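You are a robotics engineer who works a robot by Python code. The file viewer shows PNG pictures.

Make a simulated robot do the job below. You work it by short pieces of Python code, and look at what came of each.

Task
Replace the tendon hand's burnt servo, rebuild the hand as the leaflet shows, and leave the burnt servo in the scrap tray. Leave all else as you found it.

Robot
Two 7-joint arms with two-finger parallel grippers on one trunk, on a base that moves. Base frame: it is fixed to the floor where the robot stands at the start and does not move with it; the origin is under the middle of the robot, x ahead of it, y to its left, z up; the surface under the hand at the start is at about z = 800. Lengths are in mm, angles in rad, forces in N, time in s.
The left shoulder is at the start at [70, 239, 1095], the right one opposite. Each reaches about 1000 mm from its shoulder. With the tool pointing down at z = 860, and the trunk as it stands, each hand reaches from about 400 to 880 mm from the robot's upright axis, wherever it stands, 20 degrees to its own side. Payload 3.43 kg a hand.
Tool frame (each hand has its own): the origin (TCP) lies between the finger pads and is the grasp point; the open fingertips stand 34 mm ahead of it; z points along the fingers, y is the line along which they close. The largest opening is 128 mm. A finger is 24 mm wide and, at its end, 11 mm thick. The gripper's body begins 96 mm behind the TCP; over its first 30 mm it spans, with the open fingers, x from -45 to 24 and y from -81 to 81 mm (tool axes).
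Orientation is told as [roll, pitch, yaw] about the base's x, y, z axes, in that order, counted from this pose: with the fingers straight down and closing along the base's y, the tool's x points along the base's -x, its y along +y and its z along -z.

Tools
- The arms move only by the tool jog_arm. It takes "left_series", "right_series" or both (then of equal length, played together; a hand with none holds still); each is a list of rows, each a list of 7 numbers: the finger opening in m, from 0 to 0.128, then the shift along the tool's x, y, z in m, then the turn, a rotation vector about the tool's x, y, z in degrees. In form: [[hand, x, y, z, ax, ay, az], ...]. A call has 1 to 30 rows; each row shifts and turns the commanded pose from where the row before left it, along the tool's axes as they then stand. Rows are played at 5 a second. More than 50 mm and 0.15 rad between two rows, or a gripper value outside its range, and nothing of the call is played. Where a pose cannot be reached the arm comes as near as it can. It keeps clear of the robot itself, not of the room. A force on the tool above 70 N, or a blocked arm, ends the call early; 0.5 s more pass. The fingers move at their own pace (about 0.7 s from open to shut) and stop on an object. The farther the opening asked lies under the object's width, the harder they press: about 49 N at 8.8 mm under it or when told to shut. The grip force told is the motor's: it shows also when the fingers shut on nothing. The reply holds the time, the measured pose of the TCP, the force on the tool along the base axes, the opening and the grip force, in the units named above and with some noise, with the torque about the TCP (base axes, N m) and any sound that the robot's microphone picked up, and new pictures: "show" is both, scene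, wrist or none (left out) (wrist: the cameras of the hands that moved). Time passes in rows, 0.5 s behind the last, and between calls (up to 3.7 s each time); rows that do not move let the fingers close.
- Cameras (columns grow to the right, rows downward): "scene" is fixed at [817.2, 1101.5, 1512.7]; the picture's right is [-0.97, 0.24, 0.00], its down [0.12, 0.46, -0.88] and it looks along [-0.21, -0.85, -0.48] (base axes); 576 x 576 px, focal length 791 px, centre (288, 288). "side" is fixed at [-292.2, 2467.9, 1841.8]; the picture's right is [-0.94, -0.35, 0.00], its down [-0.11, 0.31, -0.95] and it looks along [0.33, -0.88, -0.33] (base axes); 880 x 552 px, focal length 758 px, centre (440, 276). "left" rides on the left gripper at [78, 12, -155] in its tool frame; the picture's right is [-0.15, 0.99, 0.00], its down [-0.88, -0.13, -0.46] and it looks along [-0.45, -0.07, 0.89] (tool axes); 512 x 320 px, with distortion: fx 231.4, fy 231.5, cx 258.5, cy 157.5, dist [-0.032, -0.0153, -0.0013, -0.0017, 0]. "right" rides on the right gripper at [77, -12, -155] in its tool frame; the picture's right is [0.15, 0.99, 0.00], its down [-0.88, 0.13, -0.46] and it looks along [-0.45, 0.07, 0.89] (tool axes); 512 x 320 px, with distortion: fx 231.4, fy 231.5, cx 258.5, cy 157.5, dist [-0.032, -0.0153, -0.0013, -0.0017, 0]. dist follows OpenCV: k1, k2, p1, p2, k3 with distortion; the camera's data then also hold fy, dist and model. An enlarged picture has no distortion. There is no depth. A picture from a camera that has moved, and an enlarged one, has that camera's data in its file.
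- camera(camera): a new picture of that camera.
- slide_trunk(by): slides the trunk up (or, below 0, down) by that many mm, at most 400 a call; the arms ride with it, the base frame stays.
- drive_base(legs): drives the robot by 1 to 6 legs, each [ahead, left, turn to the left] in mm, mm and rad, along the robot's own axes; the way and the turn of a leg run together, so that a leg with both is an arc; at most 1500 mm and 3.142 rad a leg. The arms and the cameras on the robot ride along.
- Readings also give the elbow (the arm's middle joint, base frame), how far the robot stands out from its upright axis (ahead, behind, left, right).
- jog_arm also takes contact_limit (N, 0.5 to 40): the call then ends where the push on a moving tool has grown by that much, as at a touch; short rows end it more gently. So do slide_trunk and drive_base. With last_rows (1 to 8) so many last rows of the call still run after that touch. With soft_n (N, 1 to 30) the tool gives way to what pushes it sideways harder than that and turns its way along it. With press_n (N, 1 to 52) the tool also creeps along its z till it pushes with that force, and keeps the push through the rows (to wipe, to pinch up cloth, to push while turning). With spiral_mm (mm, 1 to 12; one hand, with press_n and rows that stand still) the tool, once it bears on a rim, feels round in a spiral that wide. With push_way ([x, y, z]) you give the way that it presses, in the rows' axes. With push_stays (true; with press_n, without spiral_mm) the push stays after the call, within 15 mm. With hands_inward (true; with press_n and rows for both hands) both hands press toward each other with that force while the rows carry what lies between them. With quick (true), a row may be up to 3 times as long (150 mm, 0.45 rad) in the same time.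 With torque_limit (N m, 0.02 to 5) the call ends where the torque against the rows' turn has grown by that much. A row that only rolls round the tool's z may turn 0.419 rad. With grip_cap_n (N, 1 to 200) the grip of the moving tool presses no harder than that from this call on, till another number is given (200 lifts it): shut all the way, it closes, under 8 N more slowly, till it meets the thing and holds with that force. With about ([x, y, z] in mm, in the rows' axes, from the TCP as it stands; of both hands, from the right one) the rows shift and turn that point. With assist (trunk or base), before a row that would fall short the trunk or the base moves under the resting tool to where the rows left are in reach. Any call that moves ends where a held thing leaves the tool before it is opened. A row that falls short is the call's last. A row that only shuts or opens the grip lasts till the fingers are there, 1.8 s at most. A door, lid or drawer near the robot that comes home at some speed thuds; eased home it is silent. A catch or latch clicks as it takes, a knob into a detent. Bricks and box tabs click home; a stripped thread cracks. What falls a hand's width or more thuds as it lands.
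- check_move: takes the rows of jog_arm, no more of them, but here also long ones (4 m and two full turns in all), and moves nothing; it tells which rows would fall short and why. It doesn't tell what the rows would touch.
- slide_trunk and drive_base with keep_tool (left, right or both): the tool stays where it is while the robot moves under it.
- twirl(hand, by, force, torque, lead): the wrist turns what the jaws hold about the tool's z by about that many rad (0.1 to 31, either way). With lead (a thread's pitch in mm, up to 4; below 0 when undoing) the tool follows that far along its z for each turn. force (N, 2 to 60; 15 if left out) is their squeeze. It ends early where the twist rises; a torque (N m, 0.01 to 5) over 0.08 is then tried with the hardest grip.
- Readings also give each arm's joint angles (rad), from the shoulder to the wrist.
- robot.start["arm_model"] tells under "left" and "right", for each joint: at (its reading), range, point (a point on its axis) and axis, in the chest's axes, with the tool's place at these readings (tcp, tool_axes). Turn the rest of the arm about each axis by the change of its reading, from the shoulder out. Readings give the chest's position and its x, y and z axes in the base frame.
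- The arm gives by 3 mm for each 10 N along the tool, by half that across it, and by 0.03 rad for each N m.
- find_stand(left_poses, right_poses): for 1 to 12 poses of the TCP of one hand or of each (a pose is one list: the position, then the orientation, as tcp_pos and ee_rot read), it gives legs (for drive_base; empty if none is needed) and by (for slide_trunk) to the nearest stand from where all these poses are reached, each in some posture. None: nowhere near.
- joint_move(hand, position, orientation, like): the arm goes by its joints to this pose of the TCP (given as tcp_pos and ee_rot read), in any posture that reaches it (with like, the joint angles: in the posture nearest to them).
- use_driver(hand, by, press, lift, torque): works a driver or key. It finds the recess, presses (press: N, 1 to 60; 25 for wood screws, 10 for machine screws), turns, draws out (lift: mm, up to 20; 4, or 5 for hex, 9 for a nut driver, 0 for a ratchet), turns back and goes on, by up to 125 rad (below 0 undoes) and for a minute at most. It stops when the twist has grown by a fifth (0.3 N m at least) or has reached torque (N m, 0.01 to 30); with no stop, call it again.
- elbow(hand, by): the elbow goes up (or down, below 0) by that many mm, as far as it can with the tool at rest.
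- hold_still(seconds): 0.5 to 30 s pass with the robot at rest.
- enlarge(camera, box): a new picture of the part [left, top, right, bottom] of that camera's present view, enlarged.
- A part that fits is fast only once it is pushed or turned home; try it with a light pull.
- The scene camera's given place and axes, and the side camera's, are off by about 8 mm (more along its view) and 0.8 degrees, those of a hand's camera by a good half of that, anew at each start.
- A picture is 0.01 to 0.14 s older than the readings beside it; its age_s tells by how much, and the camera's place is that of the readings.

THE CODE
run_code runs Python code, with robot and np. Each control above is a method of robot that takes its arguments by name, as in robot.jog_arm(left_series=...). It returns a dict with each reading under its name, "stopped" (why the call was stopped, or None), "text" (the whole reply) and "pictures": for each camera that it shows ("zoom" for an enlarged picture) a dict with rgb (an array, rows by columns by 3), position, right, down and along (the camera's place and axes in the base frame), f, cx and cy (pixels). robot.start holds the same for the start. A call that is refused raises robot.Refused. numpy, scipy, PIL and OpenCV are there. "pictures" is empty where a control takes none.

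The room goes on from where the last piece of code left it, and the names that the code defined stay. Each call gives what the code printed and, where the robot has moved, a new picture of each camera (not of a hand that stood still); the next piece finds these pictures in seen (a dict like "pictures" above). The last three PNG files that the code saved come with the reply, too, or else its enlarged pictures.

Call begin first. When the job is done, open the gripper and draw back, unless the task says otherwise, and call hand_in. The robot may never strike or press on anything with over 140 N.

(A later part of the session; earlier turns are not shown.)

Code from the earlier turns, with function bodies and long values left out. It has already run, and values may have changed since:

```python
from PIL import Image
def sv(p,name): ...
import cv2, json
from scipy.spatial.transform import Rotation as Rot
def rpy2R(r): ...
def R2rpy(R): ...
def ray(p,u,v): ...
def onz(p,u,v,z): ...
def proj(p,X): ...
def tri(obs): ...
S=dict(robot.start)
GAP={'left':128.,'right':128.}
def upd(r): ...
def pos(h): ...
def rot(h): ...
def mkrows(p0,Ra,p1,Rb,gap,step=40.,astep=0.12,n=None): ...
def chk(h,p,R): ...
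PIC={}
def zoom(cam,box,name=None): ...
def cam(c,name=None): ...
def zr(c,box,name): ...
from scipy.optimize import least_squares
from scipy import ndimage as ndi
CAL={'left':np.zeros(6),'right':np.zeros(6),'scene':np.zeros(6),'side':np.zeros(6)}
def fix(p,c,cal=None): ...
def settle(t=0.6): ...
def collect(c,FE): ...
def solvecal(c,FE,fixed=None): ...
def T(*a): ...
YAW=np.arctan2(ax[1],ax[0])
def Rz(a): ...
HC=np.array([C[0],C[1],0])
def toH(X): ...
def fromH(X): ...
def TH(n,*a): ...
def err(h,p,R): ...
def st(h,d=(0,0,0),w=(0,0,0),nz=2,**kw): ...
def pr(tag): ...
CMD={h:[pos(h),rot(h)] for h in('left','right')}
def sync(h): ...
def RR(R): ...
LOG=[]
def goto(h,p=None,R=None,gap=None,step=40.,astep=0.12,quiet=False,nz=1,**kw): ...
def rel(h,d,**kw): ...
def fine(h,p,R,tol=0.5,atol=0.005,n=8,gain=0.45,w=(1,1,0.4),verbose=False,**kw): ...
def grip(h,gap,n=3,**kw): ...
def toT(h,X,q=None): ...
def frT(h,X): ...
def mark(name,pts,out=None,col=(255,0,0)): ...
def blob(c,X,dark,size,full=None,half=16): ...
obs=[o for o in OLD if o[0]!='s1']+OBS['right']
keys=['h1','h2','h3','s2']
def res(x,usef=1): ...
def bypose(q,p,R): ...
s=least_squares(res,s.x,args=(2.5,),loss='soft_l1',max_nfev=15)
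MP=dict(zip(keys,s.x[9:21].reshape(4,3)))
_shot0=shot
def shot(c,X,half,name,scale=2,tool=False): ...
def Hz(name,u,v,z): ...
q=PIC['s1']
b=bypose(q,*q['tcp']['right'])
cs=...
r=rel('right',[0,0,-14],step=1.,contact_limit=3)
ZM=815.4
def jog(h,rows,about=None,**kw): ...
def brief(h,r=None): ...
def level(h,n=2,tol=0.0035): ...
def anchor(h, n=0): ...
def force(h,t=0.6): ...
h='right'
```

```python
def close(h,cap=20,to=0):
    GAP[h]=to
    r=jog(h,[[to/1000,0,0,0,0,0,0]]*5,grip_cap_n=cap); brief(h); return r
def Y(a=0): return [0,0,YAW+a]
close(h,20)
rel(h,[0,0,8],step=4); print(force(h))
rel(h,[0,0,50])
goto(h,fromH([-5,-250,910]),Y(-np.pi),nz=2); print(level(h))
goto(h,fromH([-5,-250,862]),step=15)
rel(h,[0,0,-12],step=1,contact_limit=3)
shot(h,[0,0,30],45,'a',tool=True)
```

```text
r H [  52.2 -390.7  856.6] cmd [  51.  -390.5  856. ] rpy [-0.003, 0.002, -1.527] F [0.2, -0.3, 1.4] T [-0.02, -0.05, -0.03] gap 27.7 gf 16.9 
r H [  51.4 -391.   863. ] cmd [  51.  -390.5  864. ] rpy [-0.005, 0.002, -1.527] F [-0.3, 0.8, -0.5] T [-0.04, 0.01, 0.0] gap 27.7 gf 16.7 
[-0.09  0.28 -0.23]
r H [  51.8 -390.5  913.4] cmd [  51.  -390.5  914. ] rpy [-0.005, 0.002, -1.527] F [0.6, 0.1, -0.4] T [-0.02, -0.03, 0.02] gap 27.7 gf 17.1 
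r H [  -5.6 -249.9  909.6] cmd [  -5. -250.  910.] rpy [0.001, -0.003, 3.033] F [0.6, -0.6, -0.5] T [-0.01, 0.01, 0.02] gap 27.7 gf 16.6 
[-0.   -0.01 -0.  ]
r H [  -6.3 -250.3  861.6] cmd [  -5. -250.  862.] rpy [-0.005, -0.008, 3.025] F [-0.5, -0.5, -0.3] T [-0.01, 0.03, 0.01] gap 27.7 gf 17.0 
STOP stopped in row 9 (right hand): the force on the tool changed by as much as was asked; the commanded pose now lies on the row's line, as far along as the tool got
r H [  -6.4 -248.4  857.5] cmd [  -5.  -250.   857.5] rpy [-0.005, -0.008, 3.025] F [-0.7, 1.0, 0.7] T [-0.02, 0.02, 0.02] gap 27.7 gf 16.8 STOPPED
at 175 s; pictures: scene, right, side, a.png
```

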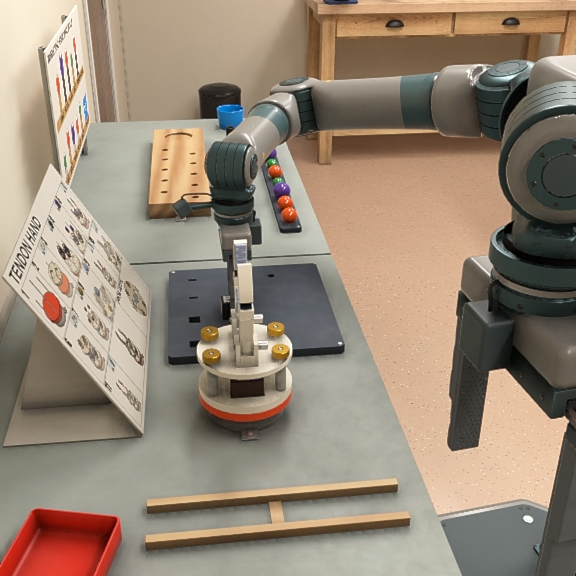

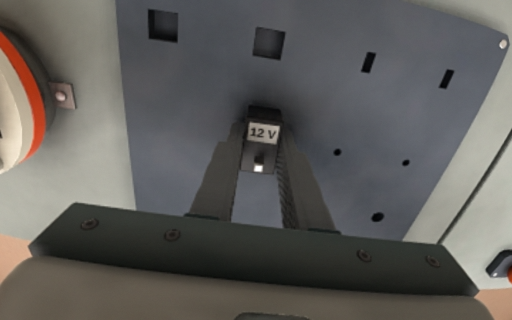

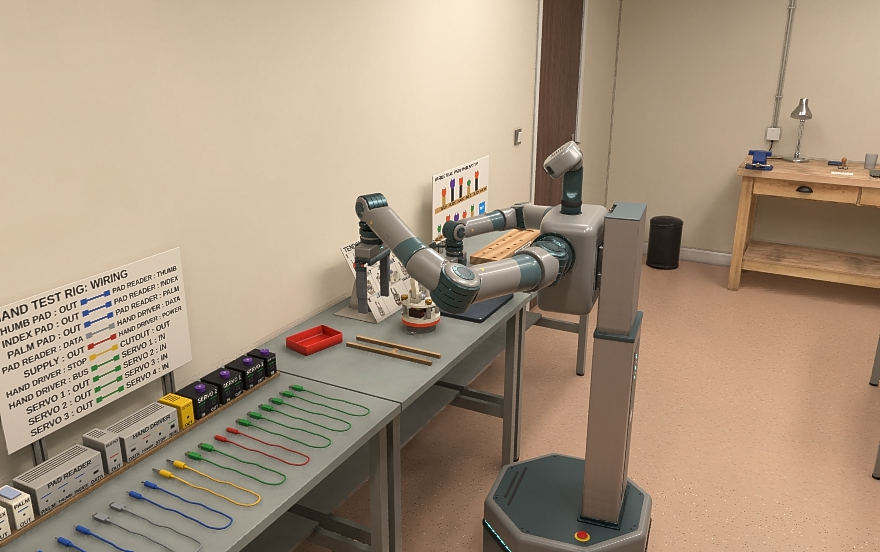

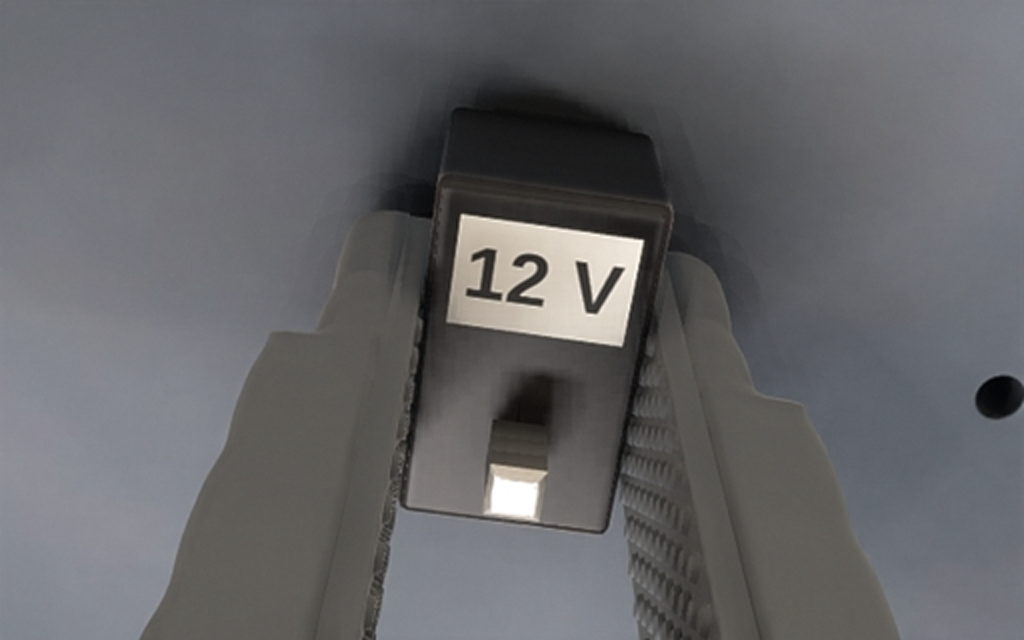

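```python
grip(h,48,3); rel(h,[0,0,70])
goto(h,fromH([0,-200,1120]),Y(-np.pi/2),gap=40)
goto(h,fromH([0,47,1105]),nz=3); print(level(h)); brief(h)
shot(h,fromH([0,47,1030]),40,'t1')
def boxH(x0,x1,y0,y1,z): return np.array([fromH([x0,y0,z]),fromH([x1,y0,z]),fromH([x1,y1,z]),fromH([x0,y1,z])])
def circH(x,y,z,r,n=32): return np.array([fromH([x+r*np.cos(a),y+r*np.sin(a),z]) for a in np.linspace(0,2*np.pi,n,endpoint=False)])
mark('t1',[boxH(-8,8,31,39,1058),boxH(-8,8,37.5,58,1000)],'a')
```

```text
r H [  -5.  -248.5  856.1] cmd [  -5.  -250.   857.5] rpy [-0.003, -0.008, 3.025] F [0.5, -0.5, 0.4] T [-0.02, -0.02, 0.0] gap 47.7 gf 0.1 
r H [  -4.3 -250.   926.7] cmd [  -5.  -250.   927.5] rpy [-0.003, -0.003, 3.026] F [-0.2, -0.8, -0.5] T [0.01, 0.01, 0.02] gap 47.7 gf 0.1 
r H [   1.8 -198.9 1119.9] cmd [  -0. -200. 1120.] rpy [-0.007, 0.005, -1.686] F [-0.4, -0.4, -0.2] T [0.05, 0.01, 0.0] gap 39.6 gf 0.0 
r H [   1.7   43.7 1105.7] cmd [  -0.   47. 1105.] rpy [-0.007, 0.005, -1.686] F [-0.5, -0.6, 0.8] T [0.05, 0.01, -0.03] gap 39.6 gf 0.1 
[-0.  0. -0.]
r H [   0.6   44.3 1106.9] cmd [  -0.   47. 1105.] rpy [0.002, 0.001, -1.685] F [-0.1, 0.5, 0.0] T [-0.01, 0.03, 0.01] gap 39.6 gf 0.0
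at 184 s; pictures: scene, right, side, t1.png, a.png
```

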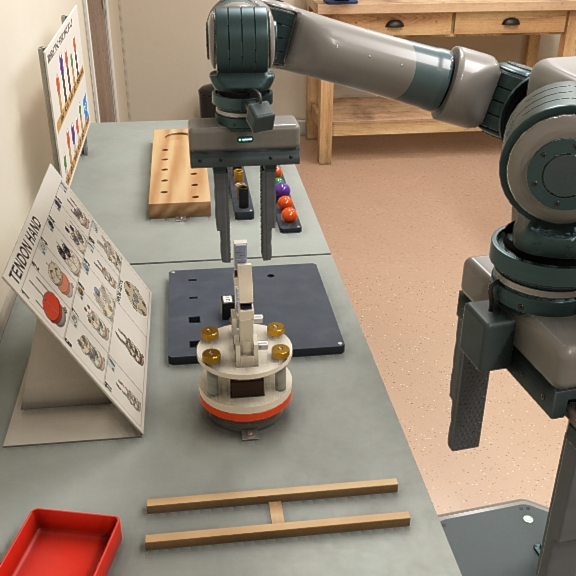

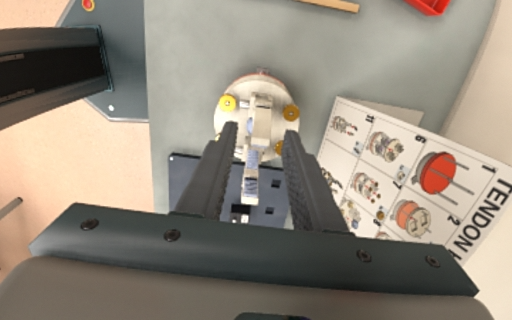

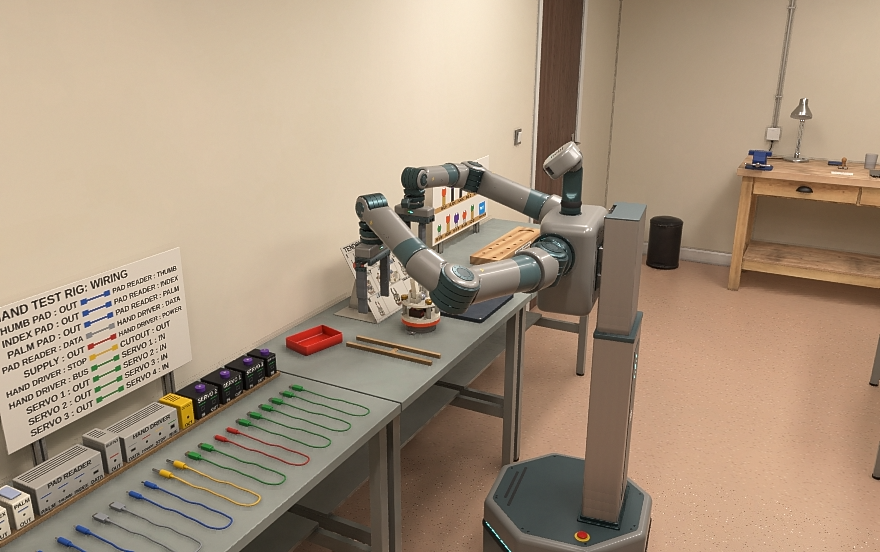

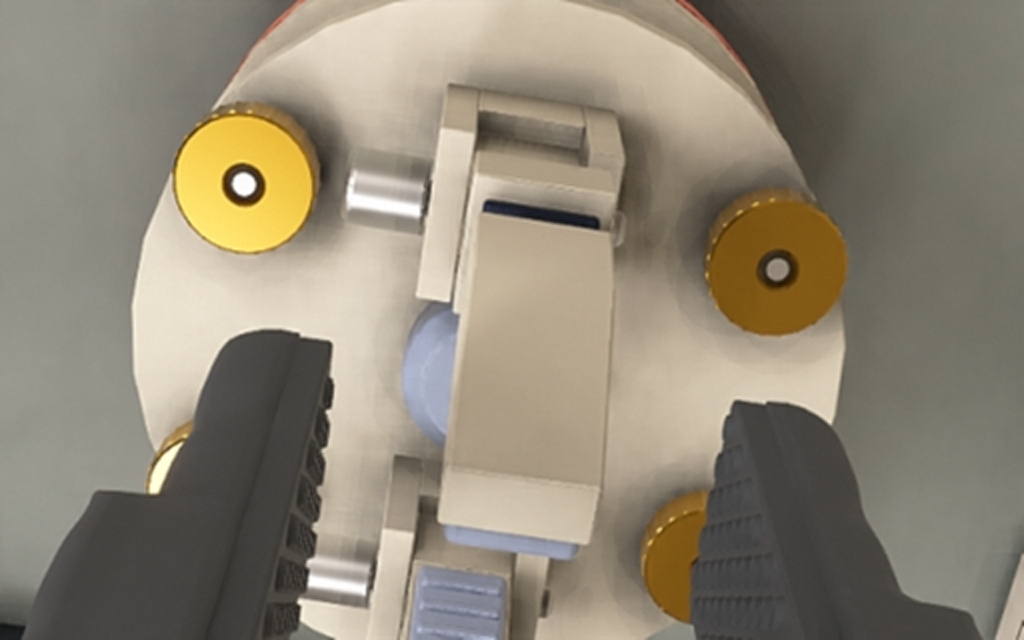

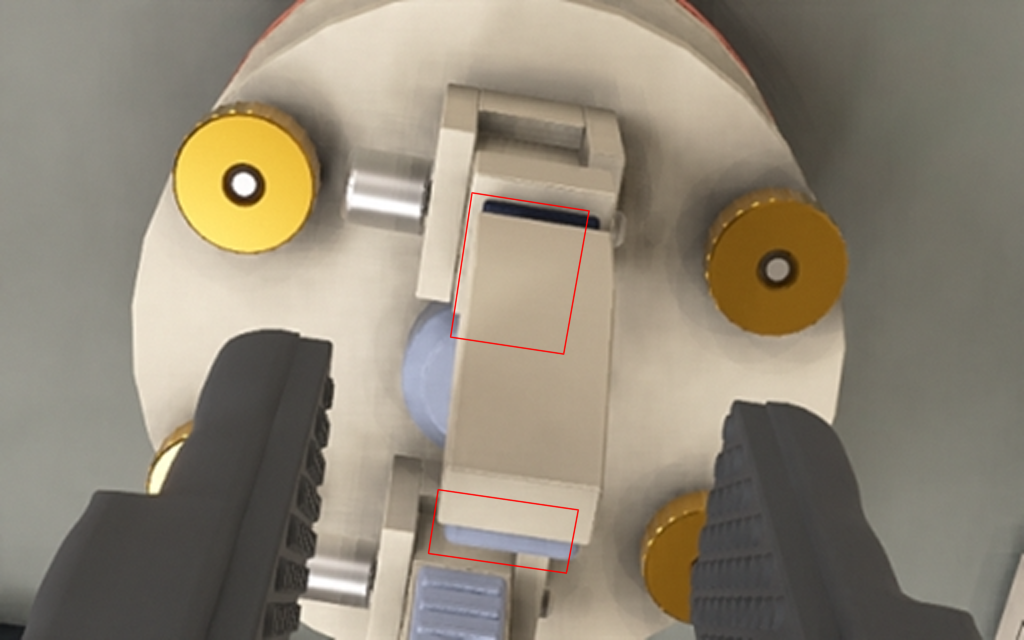

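```python
print([Hz('t1',u,v,1058) for u,v in[(443,465),(602,489),(592,545),(438,522)]])
print([Hz('t1',u,v,921.7) for u,v in[(243,183),(777,269)]])
print([Hz('t1',u,v,1000) for u,v in[(472,173),(617,194)]])
goto(h,fromH([1.5,49.3,1105]),quiet=True)
goto(h,fromH([1.5,49.3,1050]),step=10,contact_limit=5,nz=2)
shot(h,[0,0,30],30,'t2',tool=True)
shot('scene',fromH([0,47,1020]),55,'sc')
```

```text
[array([  -7.82,   42.  , 1058.  ]), array([  10.26,   41.89, 1058.  ]), array([  10.35,   34.9 , 1058.  ]), array([  -7.41,   35.02, 1058.  ])]
[array([-46.24,  33.41, 921.7 ]), array([ 49.45,  32.75, 921.7 ])]
[array([  -8.32,   60.59, 1000.  ]), array([  11.39,   60.8 , 1000.  ])]
r H [   0.9   48.5 1050.7] cmd [   1.5   49.3 1050. ] rpy [0.002, 0.003, -1.685] F [0.8, -0.3, -0.3] T [-0.01, -0.01, 0.01] gap 39.6 gf 0.1
at 187 s; pictures: scene, right, side, t2.png, sc.png
```

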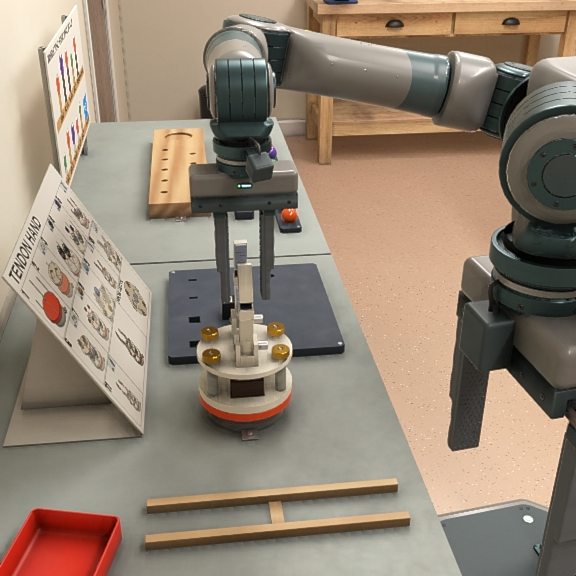

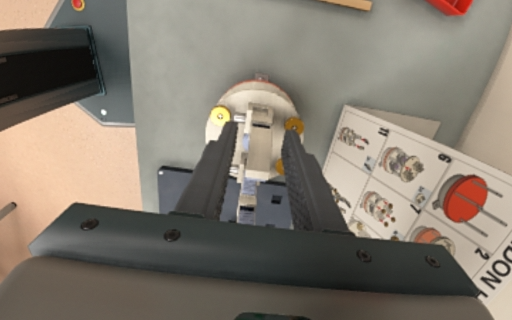

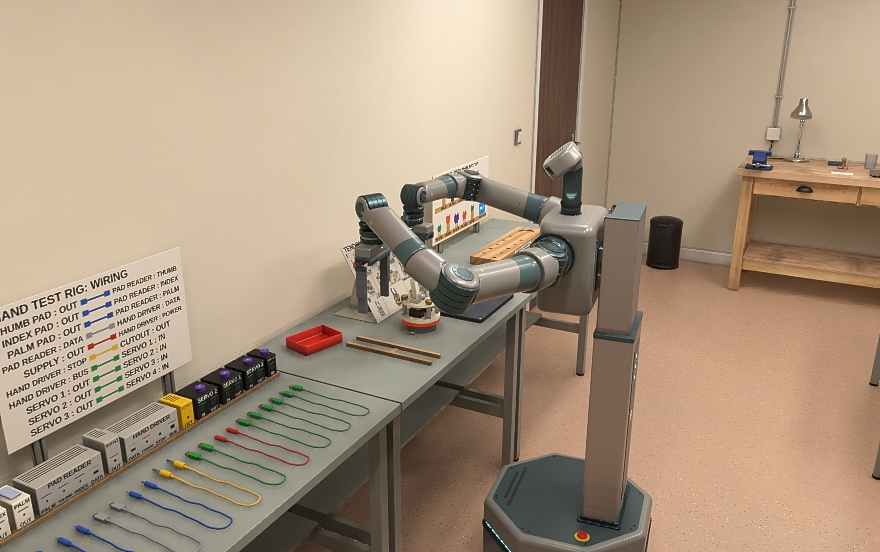

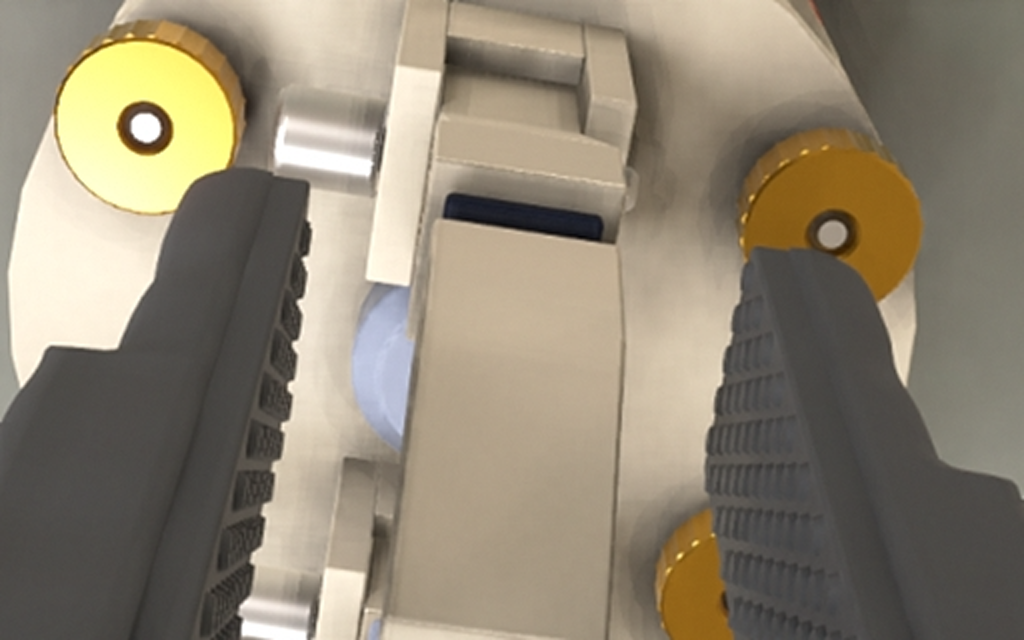

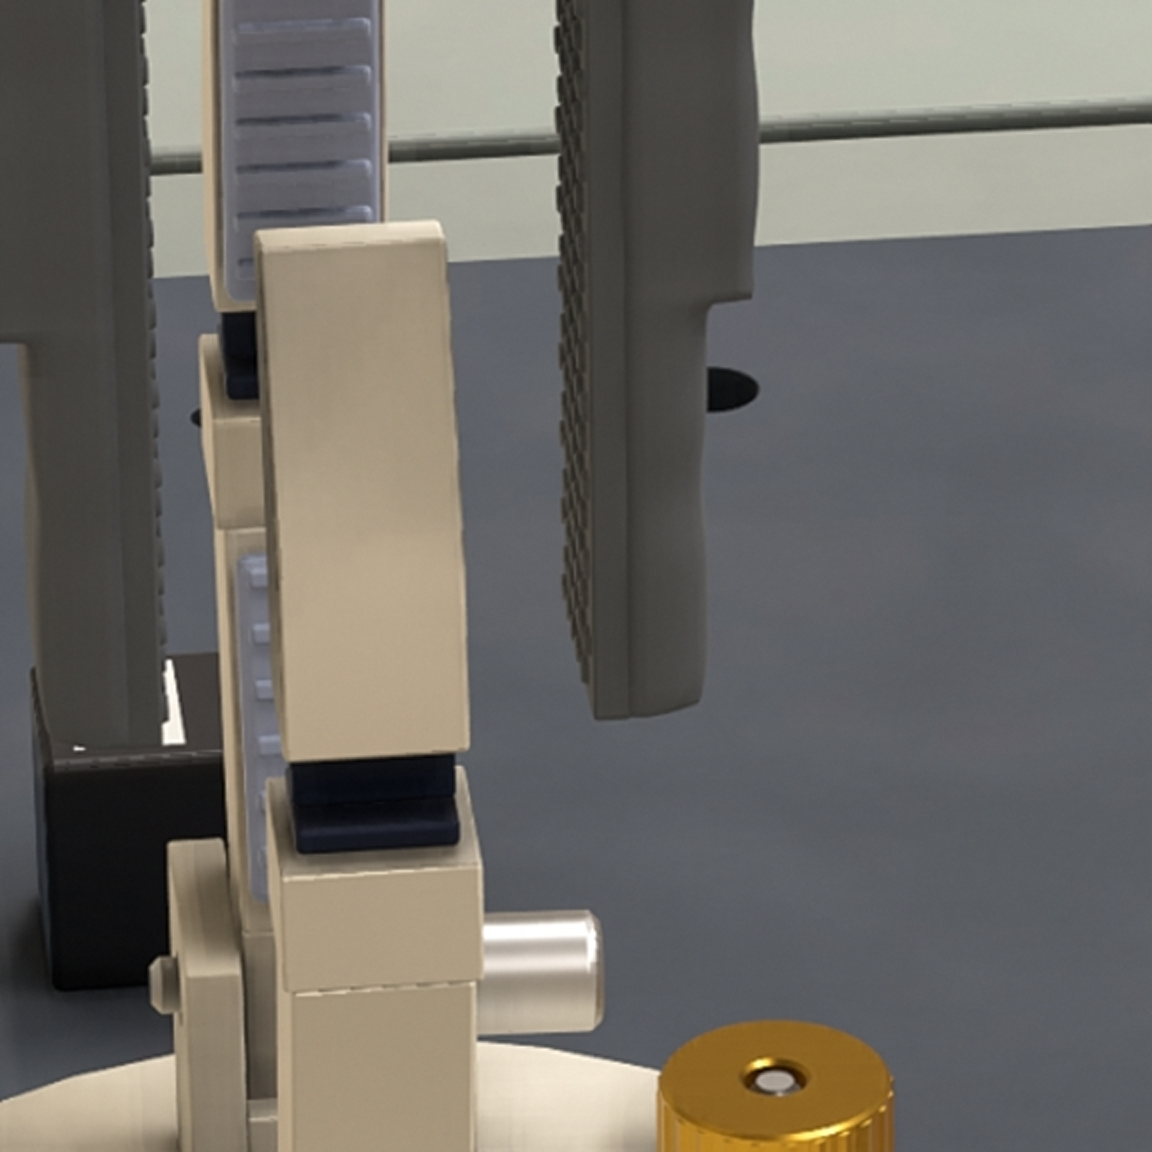

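```python
def pull(h,d,n,step=1.0,fmax=35,nz=1):
    d=np.array(d,float)/np.linalg.norm(d)
    for i in range(n):
        r=rel(h,d*step,quiet=True,nz=nz); F=Rz(-YAW)@np.array(S[h+'_contact_force'])
        print(i,'H',toH(pos(h)).round(1),'cmd',toH(CMD[h][0]).round(1),'F(H)',F.round(1),'T',(Rz(-YAW)@np.array(S[h+'_wrist_torque'])).round(2),'gap',S[h+'_finger_gap'])
        if r['stopped'] or np.linalg.norm(F)>fmax: print('halt'); break
close(h,30); print(force(h))
shot(h,[0,0,40],35,'ref_tipL',tool=True)
pull(h,[0,0,1],8,1.5,nz=2)
shot('scene',fromH([0,47,1020]),45,'sc',scale=1)
```

```text
r H [   0.6   48.8 1050.7] cmd [   1.5   49.3 1050. ] rpy [0.001, -0.002, -1.686] F [0.7, 0.9, 0.3] T [0.01, -0.04, -0.01] gap 17.4 gf 27.9 
[ 0.26 -0.19 -0.09]
0 H [   3.8   48.2 1050.5] cmd [   1.5   49.3 1051.5] F(H) [ 1.8 -0.4 -0.9] T [-0.01 -0.    0.  ] gap 17.4
1 H [   2.7   46.3 1052.2] cmd [   1.5   49.3 1053. ] F(H) [ 0.1 -0.7 -4.1] T [-0.02  0.04 -0.01] gap 17.4
2 H [   2.3   46.3 1052.3] cmd [   1.5   49.3 1054.5] F(H) [ 1.  -0.9 -8.7] T [-0.04 -0.07  0.02] gap 17.4
3 H [   1.4   47.4 1052.4] cmd [   1.5   49.3 1056. ] F(H) [-0.3 -1.8 -8.6] T [-0.11 -0.07  0.  ] gap 17.4
4 H [   2.2   48.7 1055.9] cmd [   1.5   49.3 1057.5] F(H) [-0.6 -0.5 -3.6] T [ 0.01  0.04 -0.03] gap 17.4
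5 H [   2.3   48.1 1058.3] cmd [   1.5   49.3 1059. ] F(H) [-0.6  0.3 -3.2] T [ 0.    0.   -0.02] gap 17.4
  extra {'heard': 'pop'}
6 H [   2.1   49.  1060. ] cmd [   1.5   49.3 1060.5] F(H) [ 0.2 -0.5 -0.2] T [ 0.    0.   -0.01] gap 17.4
7 H [   1.6   49.3 1061.4] cmd [   1.5   49.3 1062. ] F(H) [-0.9  0.3 -0.4] T [-0.01  0.01  0.  ] gap 17.4
at 196 s; pictures: scene, right, side, ref_tipL.png, sc.png
```

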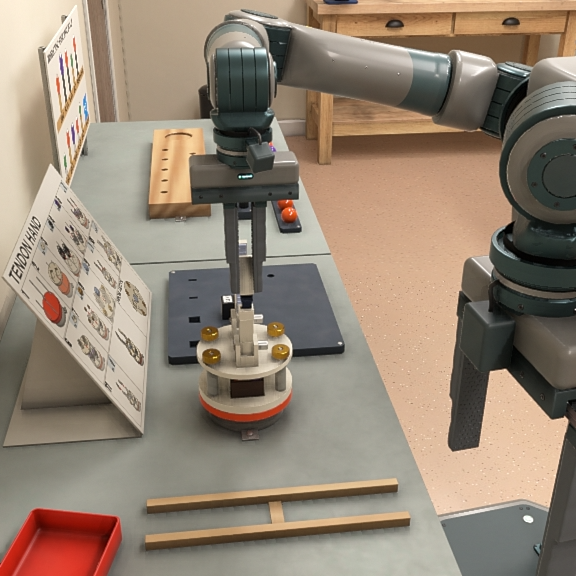

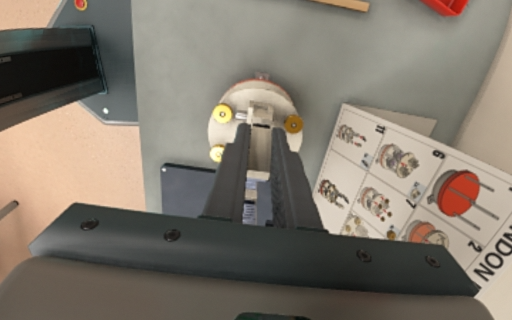

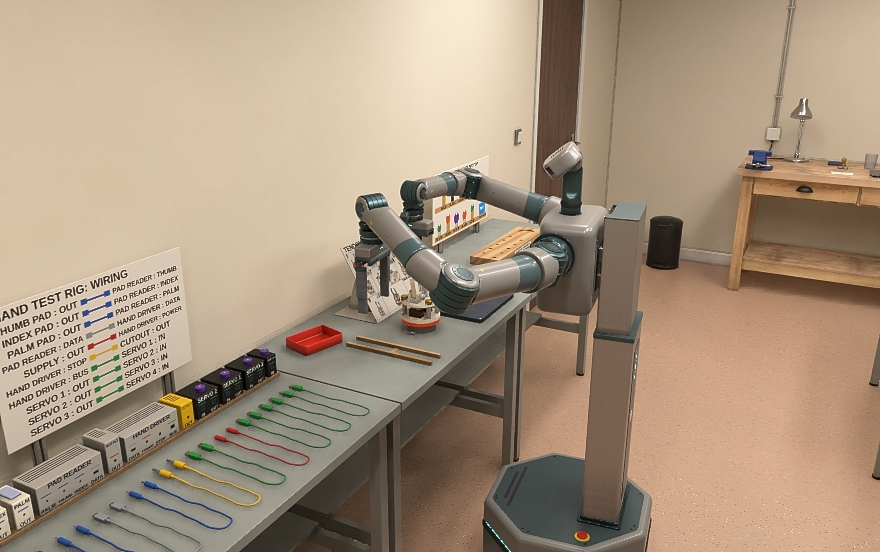

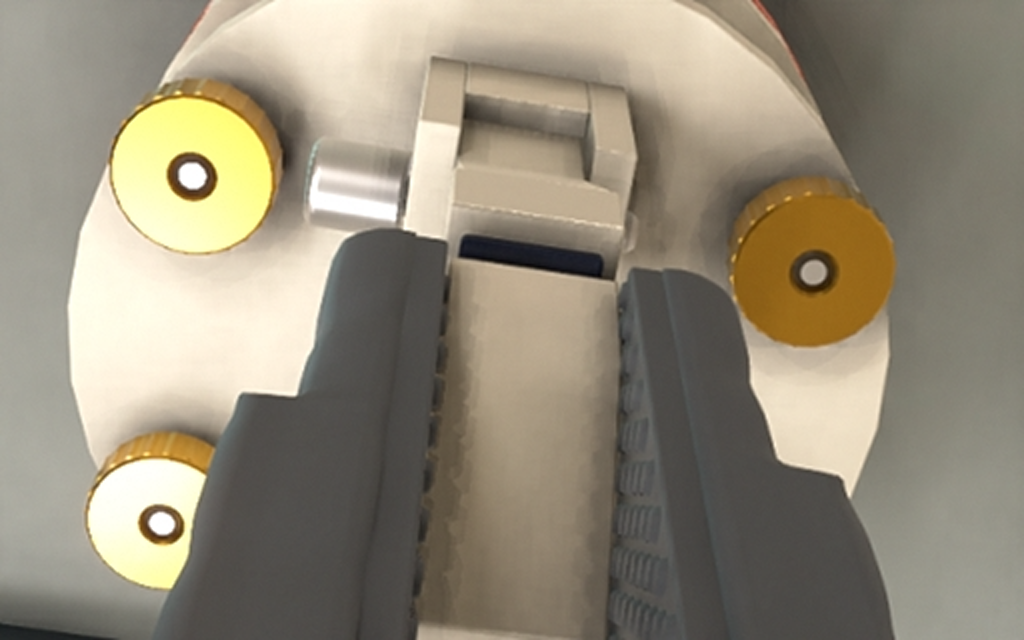

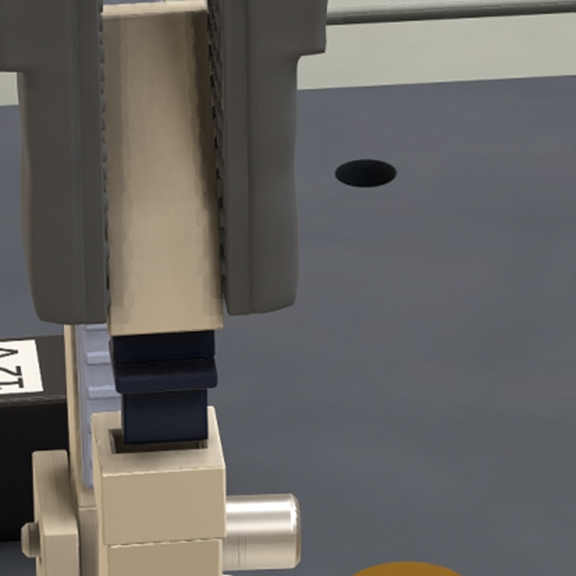

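```python
def rect(name,cx,cy,z,half=20,ppm=10,out=None):
    # top view of the plane z in hand axes: picture up = +x, picture left = +y
    q=PIC[name]; n=int(2*half*ppm); ii,jj=np.mgrid[:n,:n]
    Hh=np.stack([cx+half-(ii+.5)/ppm,cy+half-(jj+.5)/ppm,np.full(ii.shape,float(z))],-1)
    X=Hh@Rz(YAW).T+HC-q['position']; d=X@q['along']
    u=q['cx']+q['f']*(X@q['right'])/d-.5; v=q['cy']+q['f']*(X@q['down'])/d-.5
    im=cv2.remap(q['rgb'],u.astype(np.float32),v.astype(np.float32),cv2.INTER_LINEAR)
    if out:
        o=im.copy()
        for k in range(-int(half),int(half)+1):
            t=int((half-k)*ppm); L=14 if k%5==0 else 6
            cv2.line(o,(t,0),(t,L),(255,0,0),1); cv2.line(o,(0,t),(L,t),(255,0,0),1)
        cv2.drawMarker(o,(n//2,n//2),(255,0,0),cv2.MARKER_CROSS,15,1)
        Image.fromarray(o).save(out+'.png')
    return im,Hh
def darkhole(name,cx,cy,z,half=16,thr=0.72,out=None):
    im,Hh=rect(name,cx,cy,z,half,10,out); g=cv2.GaussianBlur(im.astype(np.float32).mean(2),(0,0),1)
    bg=np.percentile(g,65); m=g<bg*thr; lab,n=ndi.label(m); N=g.shape[0]
    best=None
    for l in range(1,n+1):
        k=lab==l
        if k.sum()<800: continue
        c=Hh[k].mean(0); dd=np.hypot(c[0]-cx,c[1]-cy)
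        if best is None or dd<best[0]: best=(dd,k)
    P=Hh[best[1]]; lo=np.percentile(P,0.7,axis=0);hi=np.percentile(P,99.3,axis=0)
    c=(lo+hi)/2; print('hole',c[:2],'size',(hi-lo)[:2]); return c[:2]
shot(h,[0,0,50],35,'ref_tipL12',tool=True)
rel(h,[0,0,13],step=5,nz=2,quiet=True); shot(h,[0,0,50],35,'ref_tipL25',tool=True)
goto(h,fromH([0,47,1140]),quiet=True)
goto(h,fromH([30,-320,1100]),quiet=True)
goto(h,fromH([67,-325.2,930]),quiet=True); level(h)
goto(h,fromH([67,-325.2,903]),step=8,nz=3)
shot(h,fromH([67,-325,ZM]),25,'b'); c=darkhole('b',67,-325,ZM,out='c')
```

```text
r H [  68.8 -327.6  903.2] cmd [  67.  -325.2  903. ] rpy [0.001, 0.0, -1.686] F [-0.4, 0.8, -0.9] T [0.0, -0.04, -0.02] gap 17.4 gf 27.7 
hole [  67.65 -322.95] size [15.2  7.4]
at 204 s; pictures: scene, right, side, ref_tipL25.png, b.png, c.png
```

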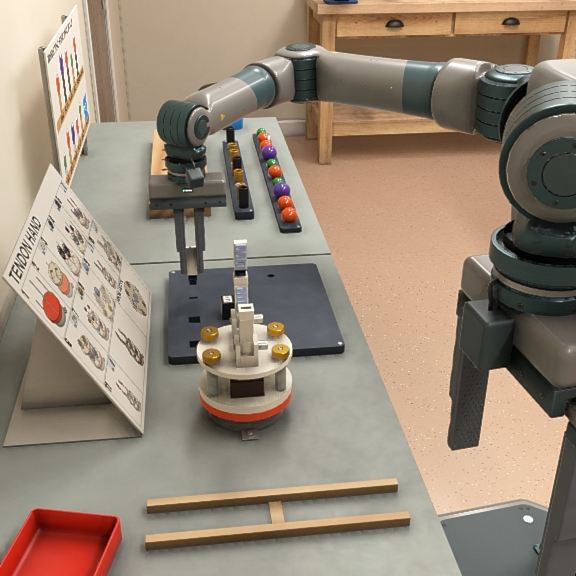

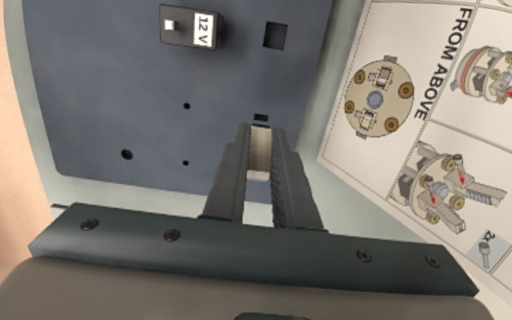

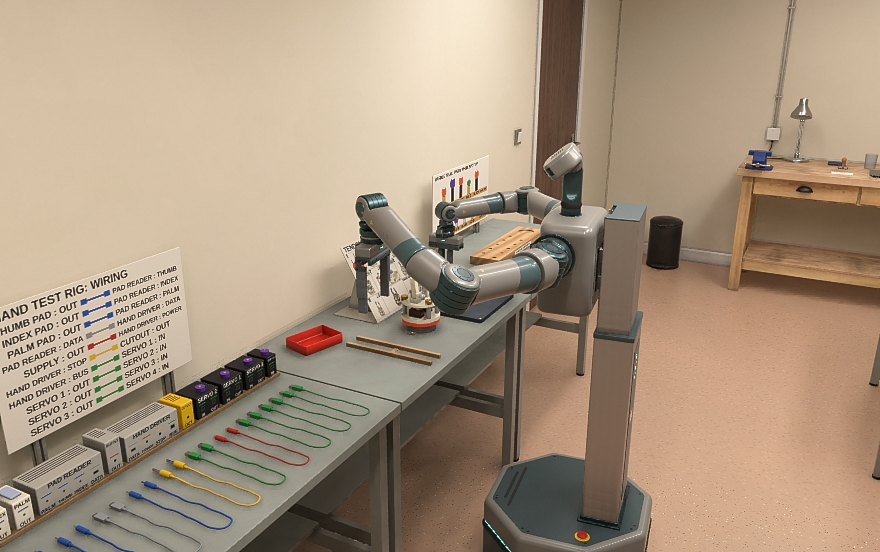

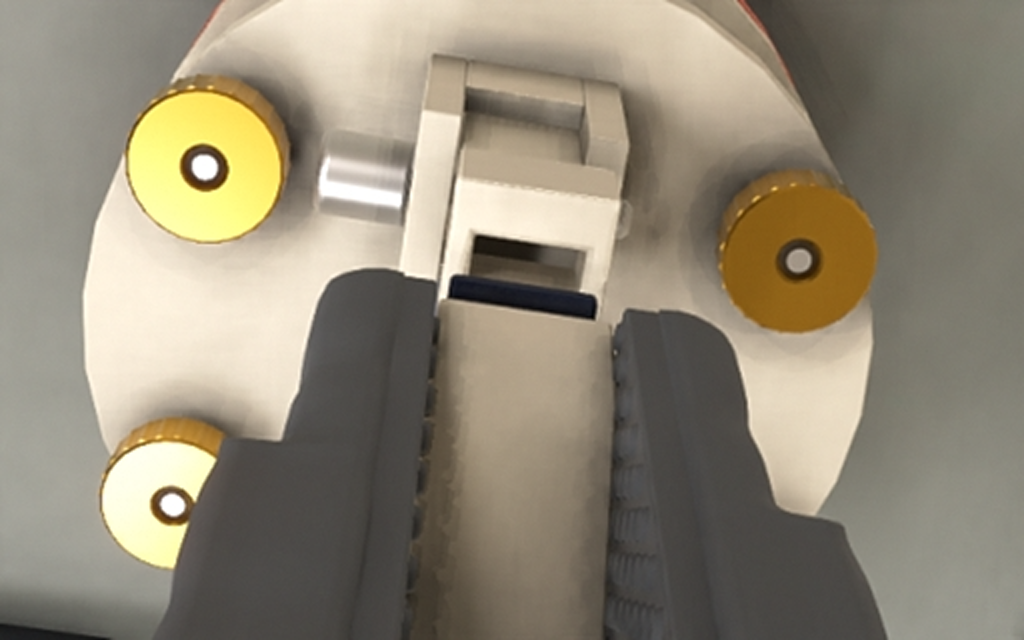

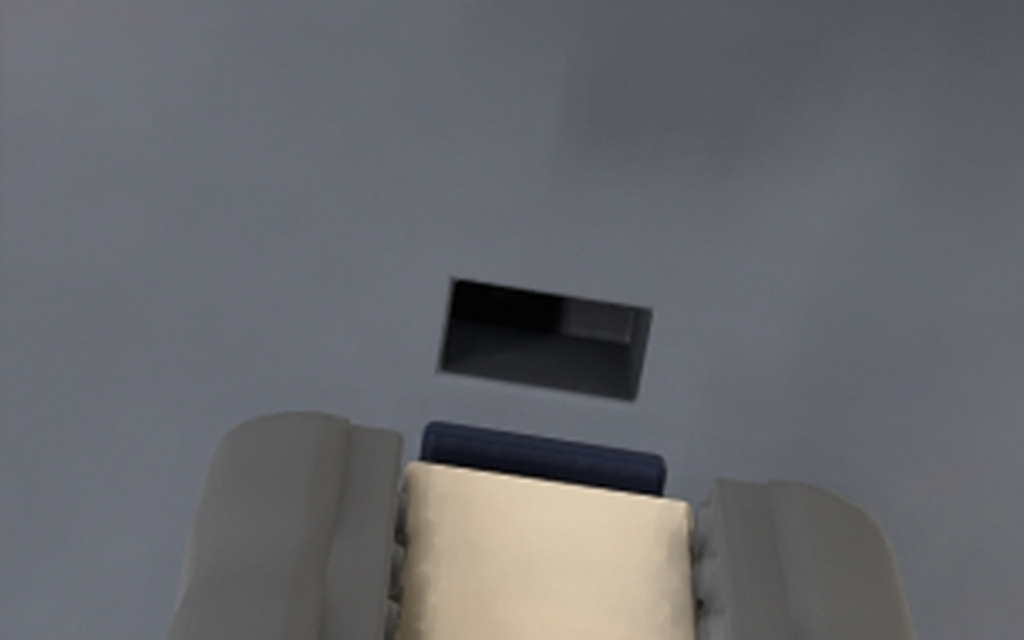

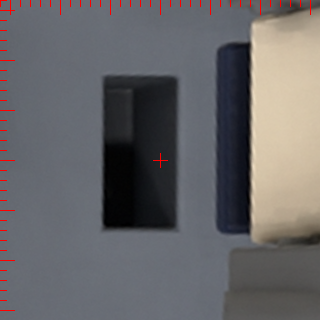

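```python
def Hrel(name,u,v,z): return (Hz(name,u,v,z)-toH(PIC[name]['tcp']['right'][0]))[:2]
def Tz(name,u,v,zt):
    q=PIC[name];p,R=q['tcp']['right'];o,d=ray(q,u,v);o=R.T@(o-p);d=R.T@d; return o+d*(zt-o[2])/d[2]
print('flange seated',Tz('ref_tipL',462,235,48),Tz('ref_tipL',604,254,48),'link top',Tz('ref_tipL',452,205,50),Tz('ref_tipL',624,226,50))
print('flange now',Tz('b',426,421,48),Tz('b',667,455,48))
print('25 up: socket',[Hrel('ref_tipL25',u,v,1000) for u,v in[(472,233),(586,250)]],'top',[Hrel('ref_tipL25',u,v,1000) for u,v in[(455,183),(619,203)]])
def down(h,dz,lim=4,step=1.,d=(0,0,-1)):
    r=rel(h,np.array(d,float)*dz,step=step,contact_limit=lim,quiet=True,nz=1); brief(h); return bool(r['stopped'])
goto(h,fromH([67.5,-322.9,903]),quiet=True)
goto(h,fromH([67.5,-322.9,879]),step=6,nz=2,contact_limit=4)
shot(h,fromH([67,-325,ZM]),25,'b')
down(h,16,4)
shot('scene',fromH([67,-325,835]),45,'sc',scale=1)
```

```text
flange seated [ 7.89 -8.13 48.  ] [ 8.13  7.61 48.  ] link top [10.45 -9.65 50.  ] [10.97  9.42 50.  ]
flange now [ 8.07 -8.3  48.  ] [ 8.18  7.45 48.  ]
25 up: socket [array([-5.85,  4.19]), array([7.94, 4.21])] top [array([-8.72,  9.92]), array([10.8, 10.5])]
r H [  68.2 -323.4  879.1] cmd [  67.5 -322.9  879. ] rpy [0.001, 0.0, -1.686] F [-0.5, -0.3, 0.0] T [-0.03, -0.02, 0.03] gap 17.4 gf 27.7 
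STOP stopped in row 7 (right hand): the force on the tool changed by as much as was asked; the commanded pose now lies on the row's line, as far along as the tool got
r H [  68.7 -324.   875.8] cmd [  67.5 -322.9  875.8] rpy [0.001, 0.0, -1.686] F [0.1, 0.9, 0.3] T [-0.01, -0.01, -0.02] gap 17.4 gf 28.2 STOPPED
at 208 s; pictures: scene, right, side, b.png, sc.png
```

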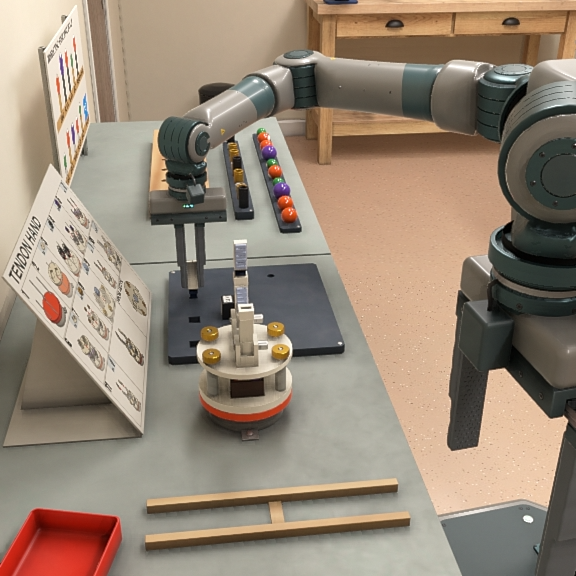

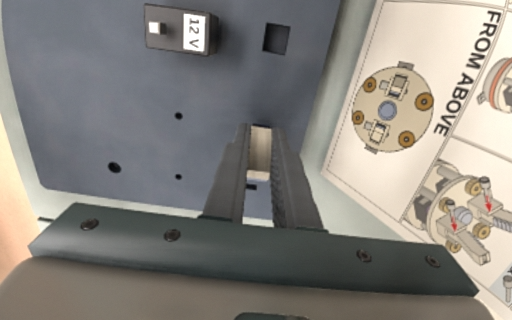

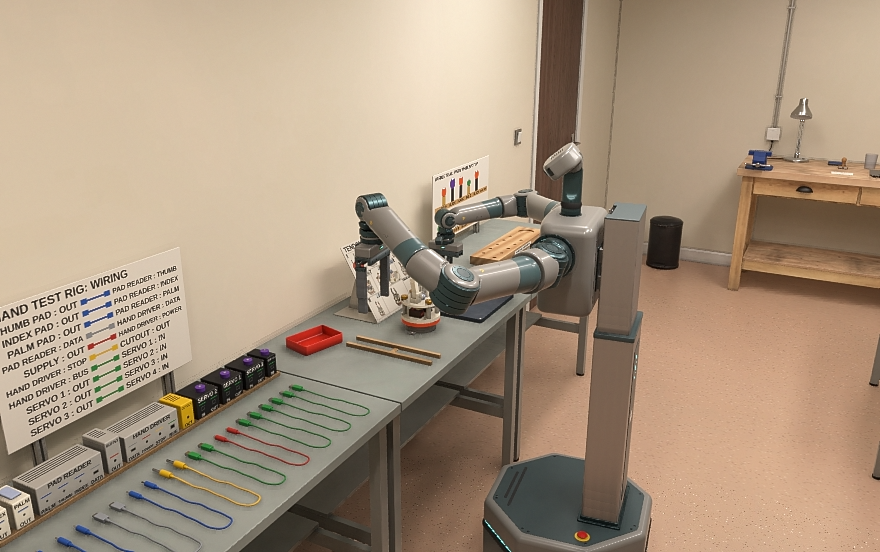

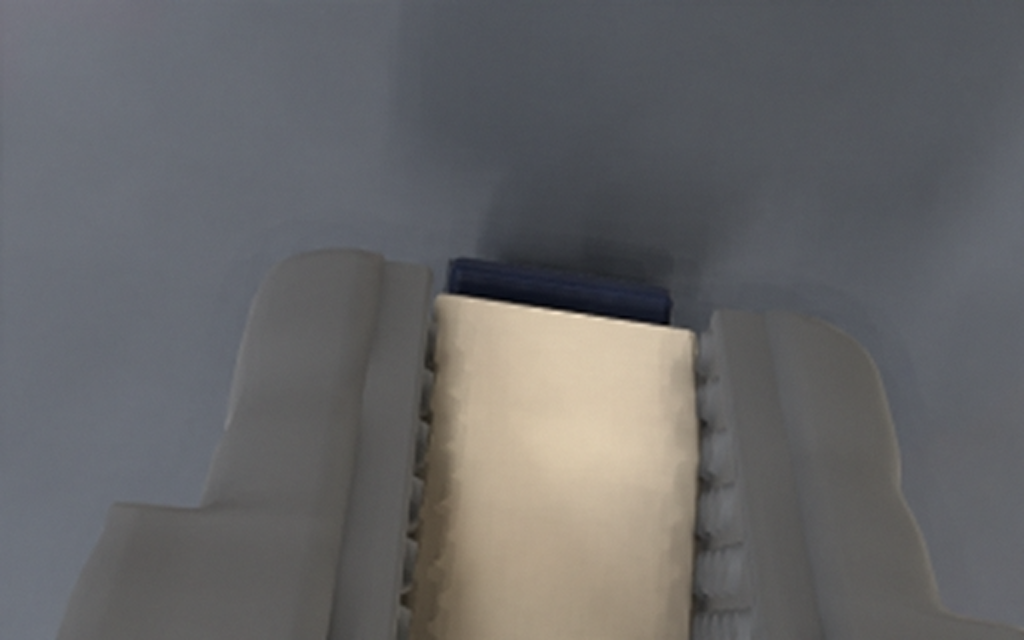

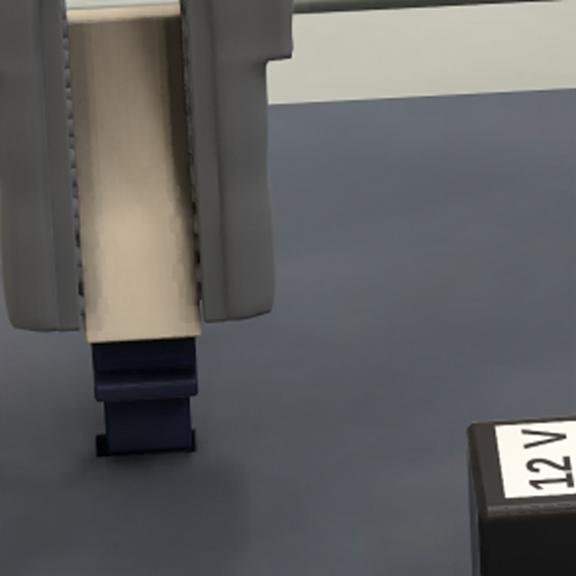

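```python
def relH(h,d,**kw): return rel(h,Rz(YAW)@np.array(d,float),**kw)
relH(h,[0,0,2],quiet=True); relH(h,[0,-1.3,0],quiet=True,nz=2)
down(h,16,4); print(force(h))
shot('scene',fromH([67,-325,835]),45,'sc',scale=1)
```

```text
STOP stopped in row 17 (right hand): the force on the tool changed by as much as was asked; the commanded pose now lies on the row's line, as far along as the tool got
r H [  68.3 -325.6  865. ] cmd [  67.5 -324.2  865. ] rpy [0.001, 0.0, -1.686] F [0.8, 0.3, -0.4] T [-0.03, 0.0, -0.02] gap 17.4 gf 27.5 STOPPED
[-0.33 -0.1  -0.13]
at 214 s; pictures: scene, right, side, sc.png
```

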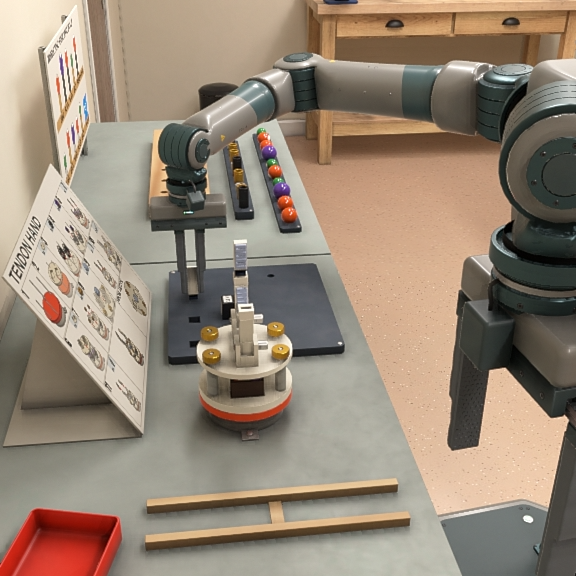

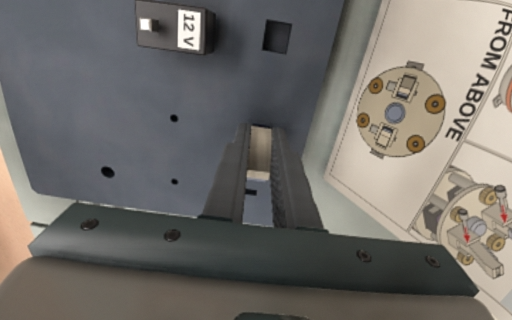

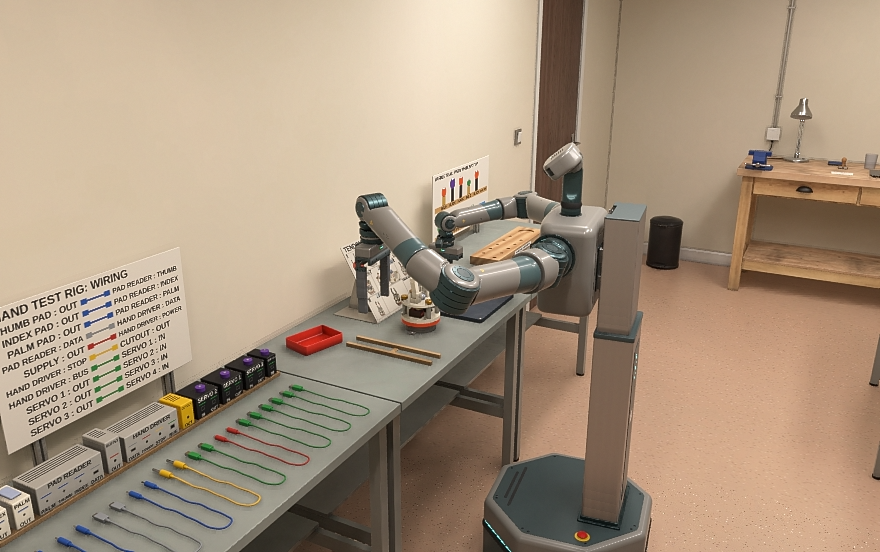

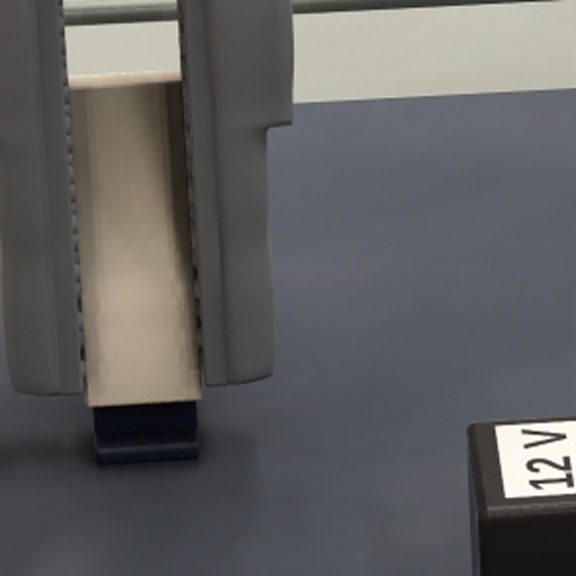

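```python
REC={}
def rec(k): REC[k]=dict(cmd=toH(CMD[h][0]),meas=toH(pos(h)),R=rot(h)); 
rec('tipL_mat'); REC['tipL_hand']=dict(cmd=np.array([1.5,49.3,1050]))
grip(h,36,3); shot(h,[0,0,40],35,'ref_tipL_mat',tool=True)
relH(h,[0,0,60],step=15,quiet=True)
goto(h,fromH([30,-250,1120]),quiet=True)
goto(h,fromH([1,-45,1125]),quiet=True); level(h)
goto(h,fromH([1,-45,1100]),step=8,nz=3)
shot(h,fromH([0,-40,1030]),45,'t1')
def rodtip(name,x,y,z=921.7,half=9):
    im,Hh=rect(name,x,y,z,half); g=im.astype(np.float32)[:,:,2]
    yy,xx=np.mgrid[-34:35,-34:35]; r=np.hypot(xx,yy)/10
    k=((r<1.6)/(r<1.6).sum()-((r>2.1)&(r<3.3))/((r>2.1)&(r<3.3)).sum()).astype(np.float32)
    c=cv2.filter2D(g,-1,k); c=cv2.GaussianBlur(c,(0,0),2); i,j=np.unravel_index(np.argmax(c[30:-30,30:-30]),c[30:-30,30:-30].shape)
    return Hh[i+30,j+30][:2],c[i+30,j+30]
def rods(name,z=921.7):
    out=[]
    for x in(-48,48):
        for y in(-30,30):
            p,sc=rodtip(name,x,y,z); print('rod',x,y,p-[x,y],round(float(sc)))
            if sc>50: out.append(p-[x,y])
    return np.median(out,0) if out else None
print(rods('t1'))
```

```text
r H [  70.  -324.7  865. ] cmd [  67.5 -324.2  865. ] rpy [-0.001, 0.0, -1.686] F [0.5, -0.5, 0.1] T [-0.02, -0.01, 0.01] gap 36.2 gf 0.1 
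r H [   1.8  -44.6 1098.8] cmd [   1.  -45. 1100.] rpy [-0.002, -0.002, -1.686] F [-0.1, -0.1, -0.5] T [-0.04, 0.02, -0.01] gap 36.2 gf 0.1 
rod -48 -30 [-0.05  0.15] 208
rod -48 30 [5.95 5.95] 0
rod 48 -30 [ 0.25 -0.35] 106
rod 48 30 [5.95 5.95] 0
[ 0.1 -0.1]
at 223 s; pictures: scene, right, side, ref_tipL_mat.png, t1.png
```

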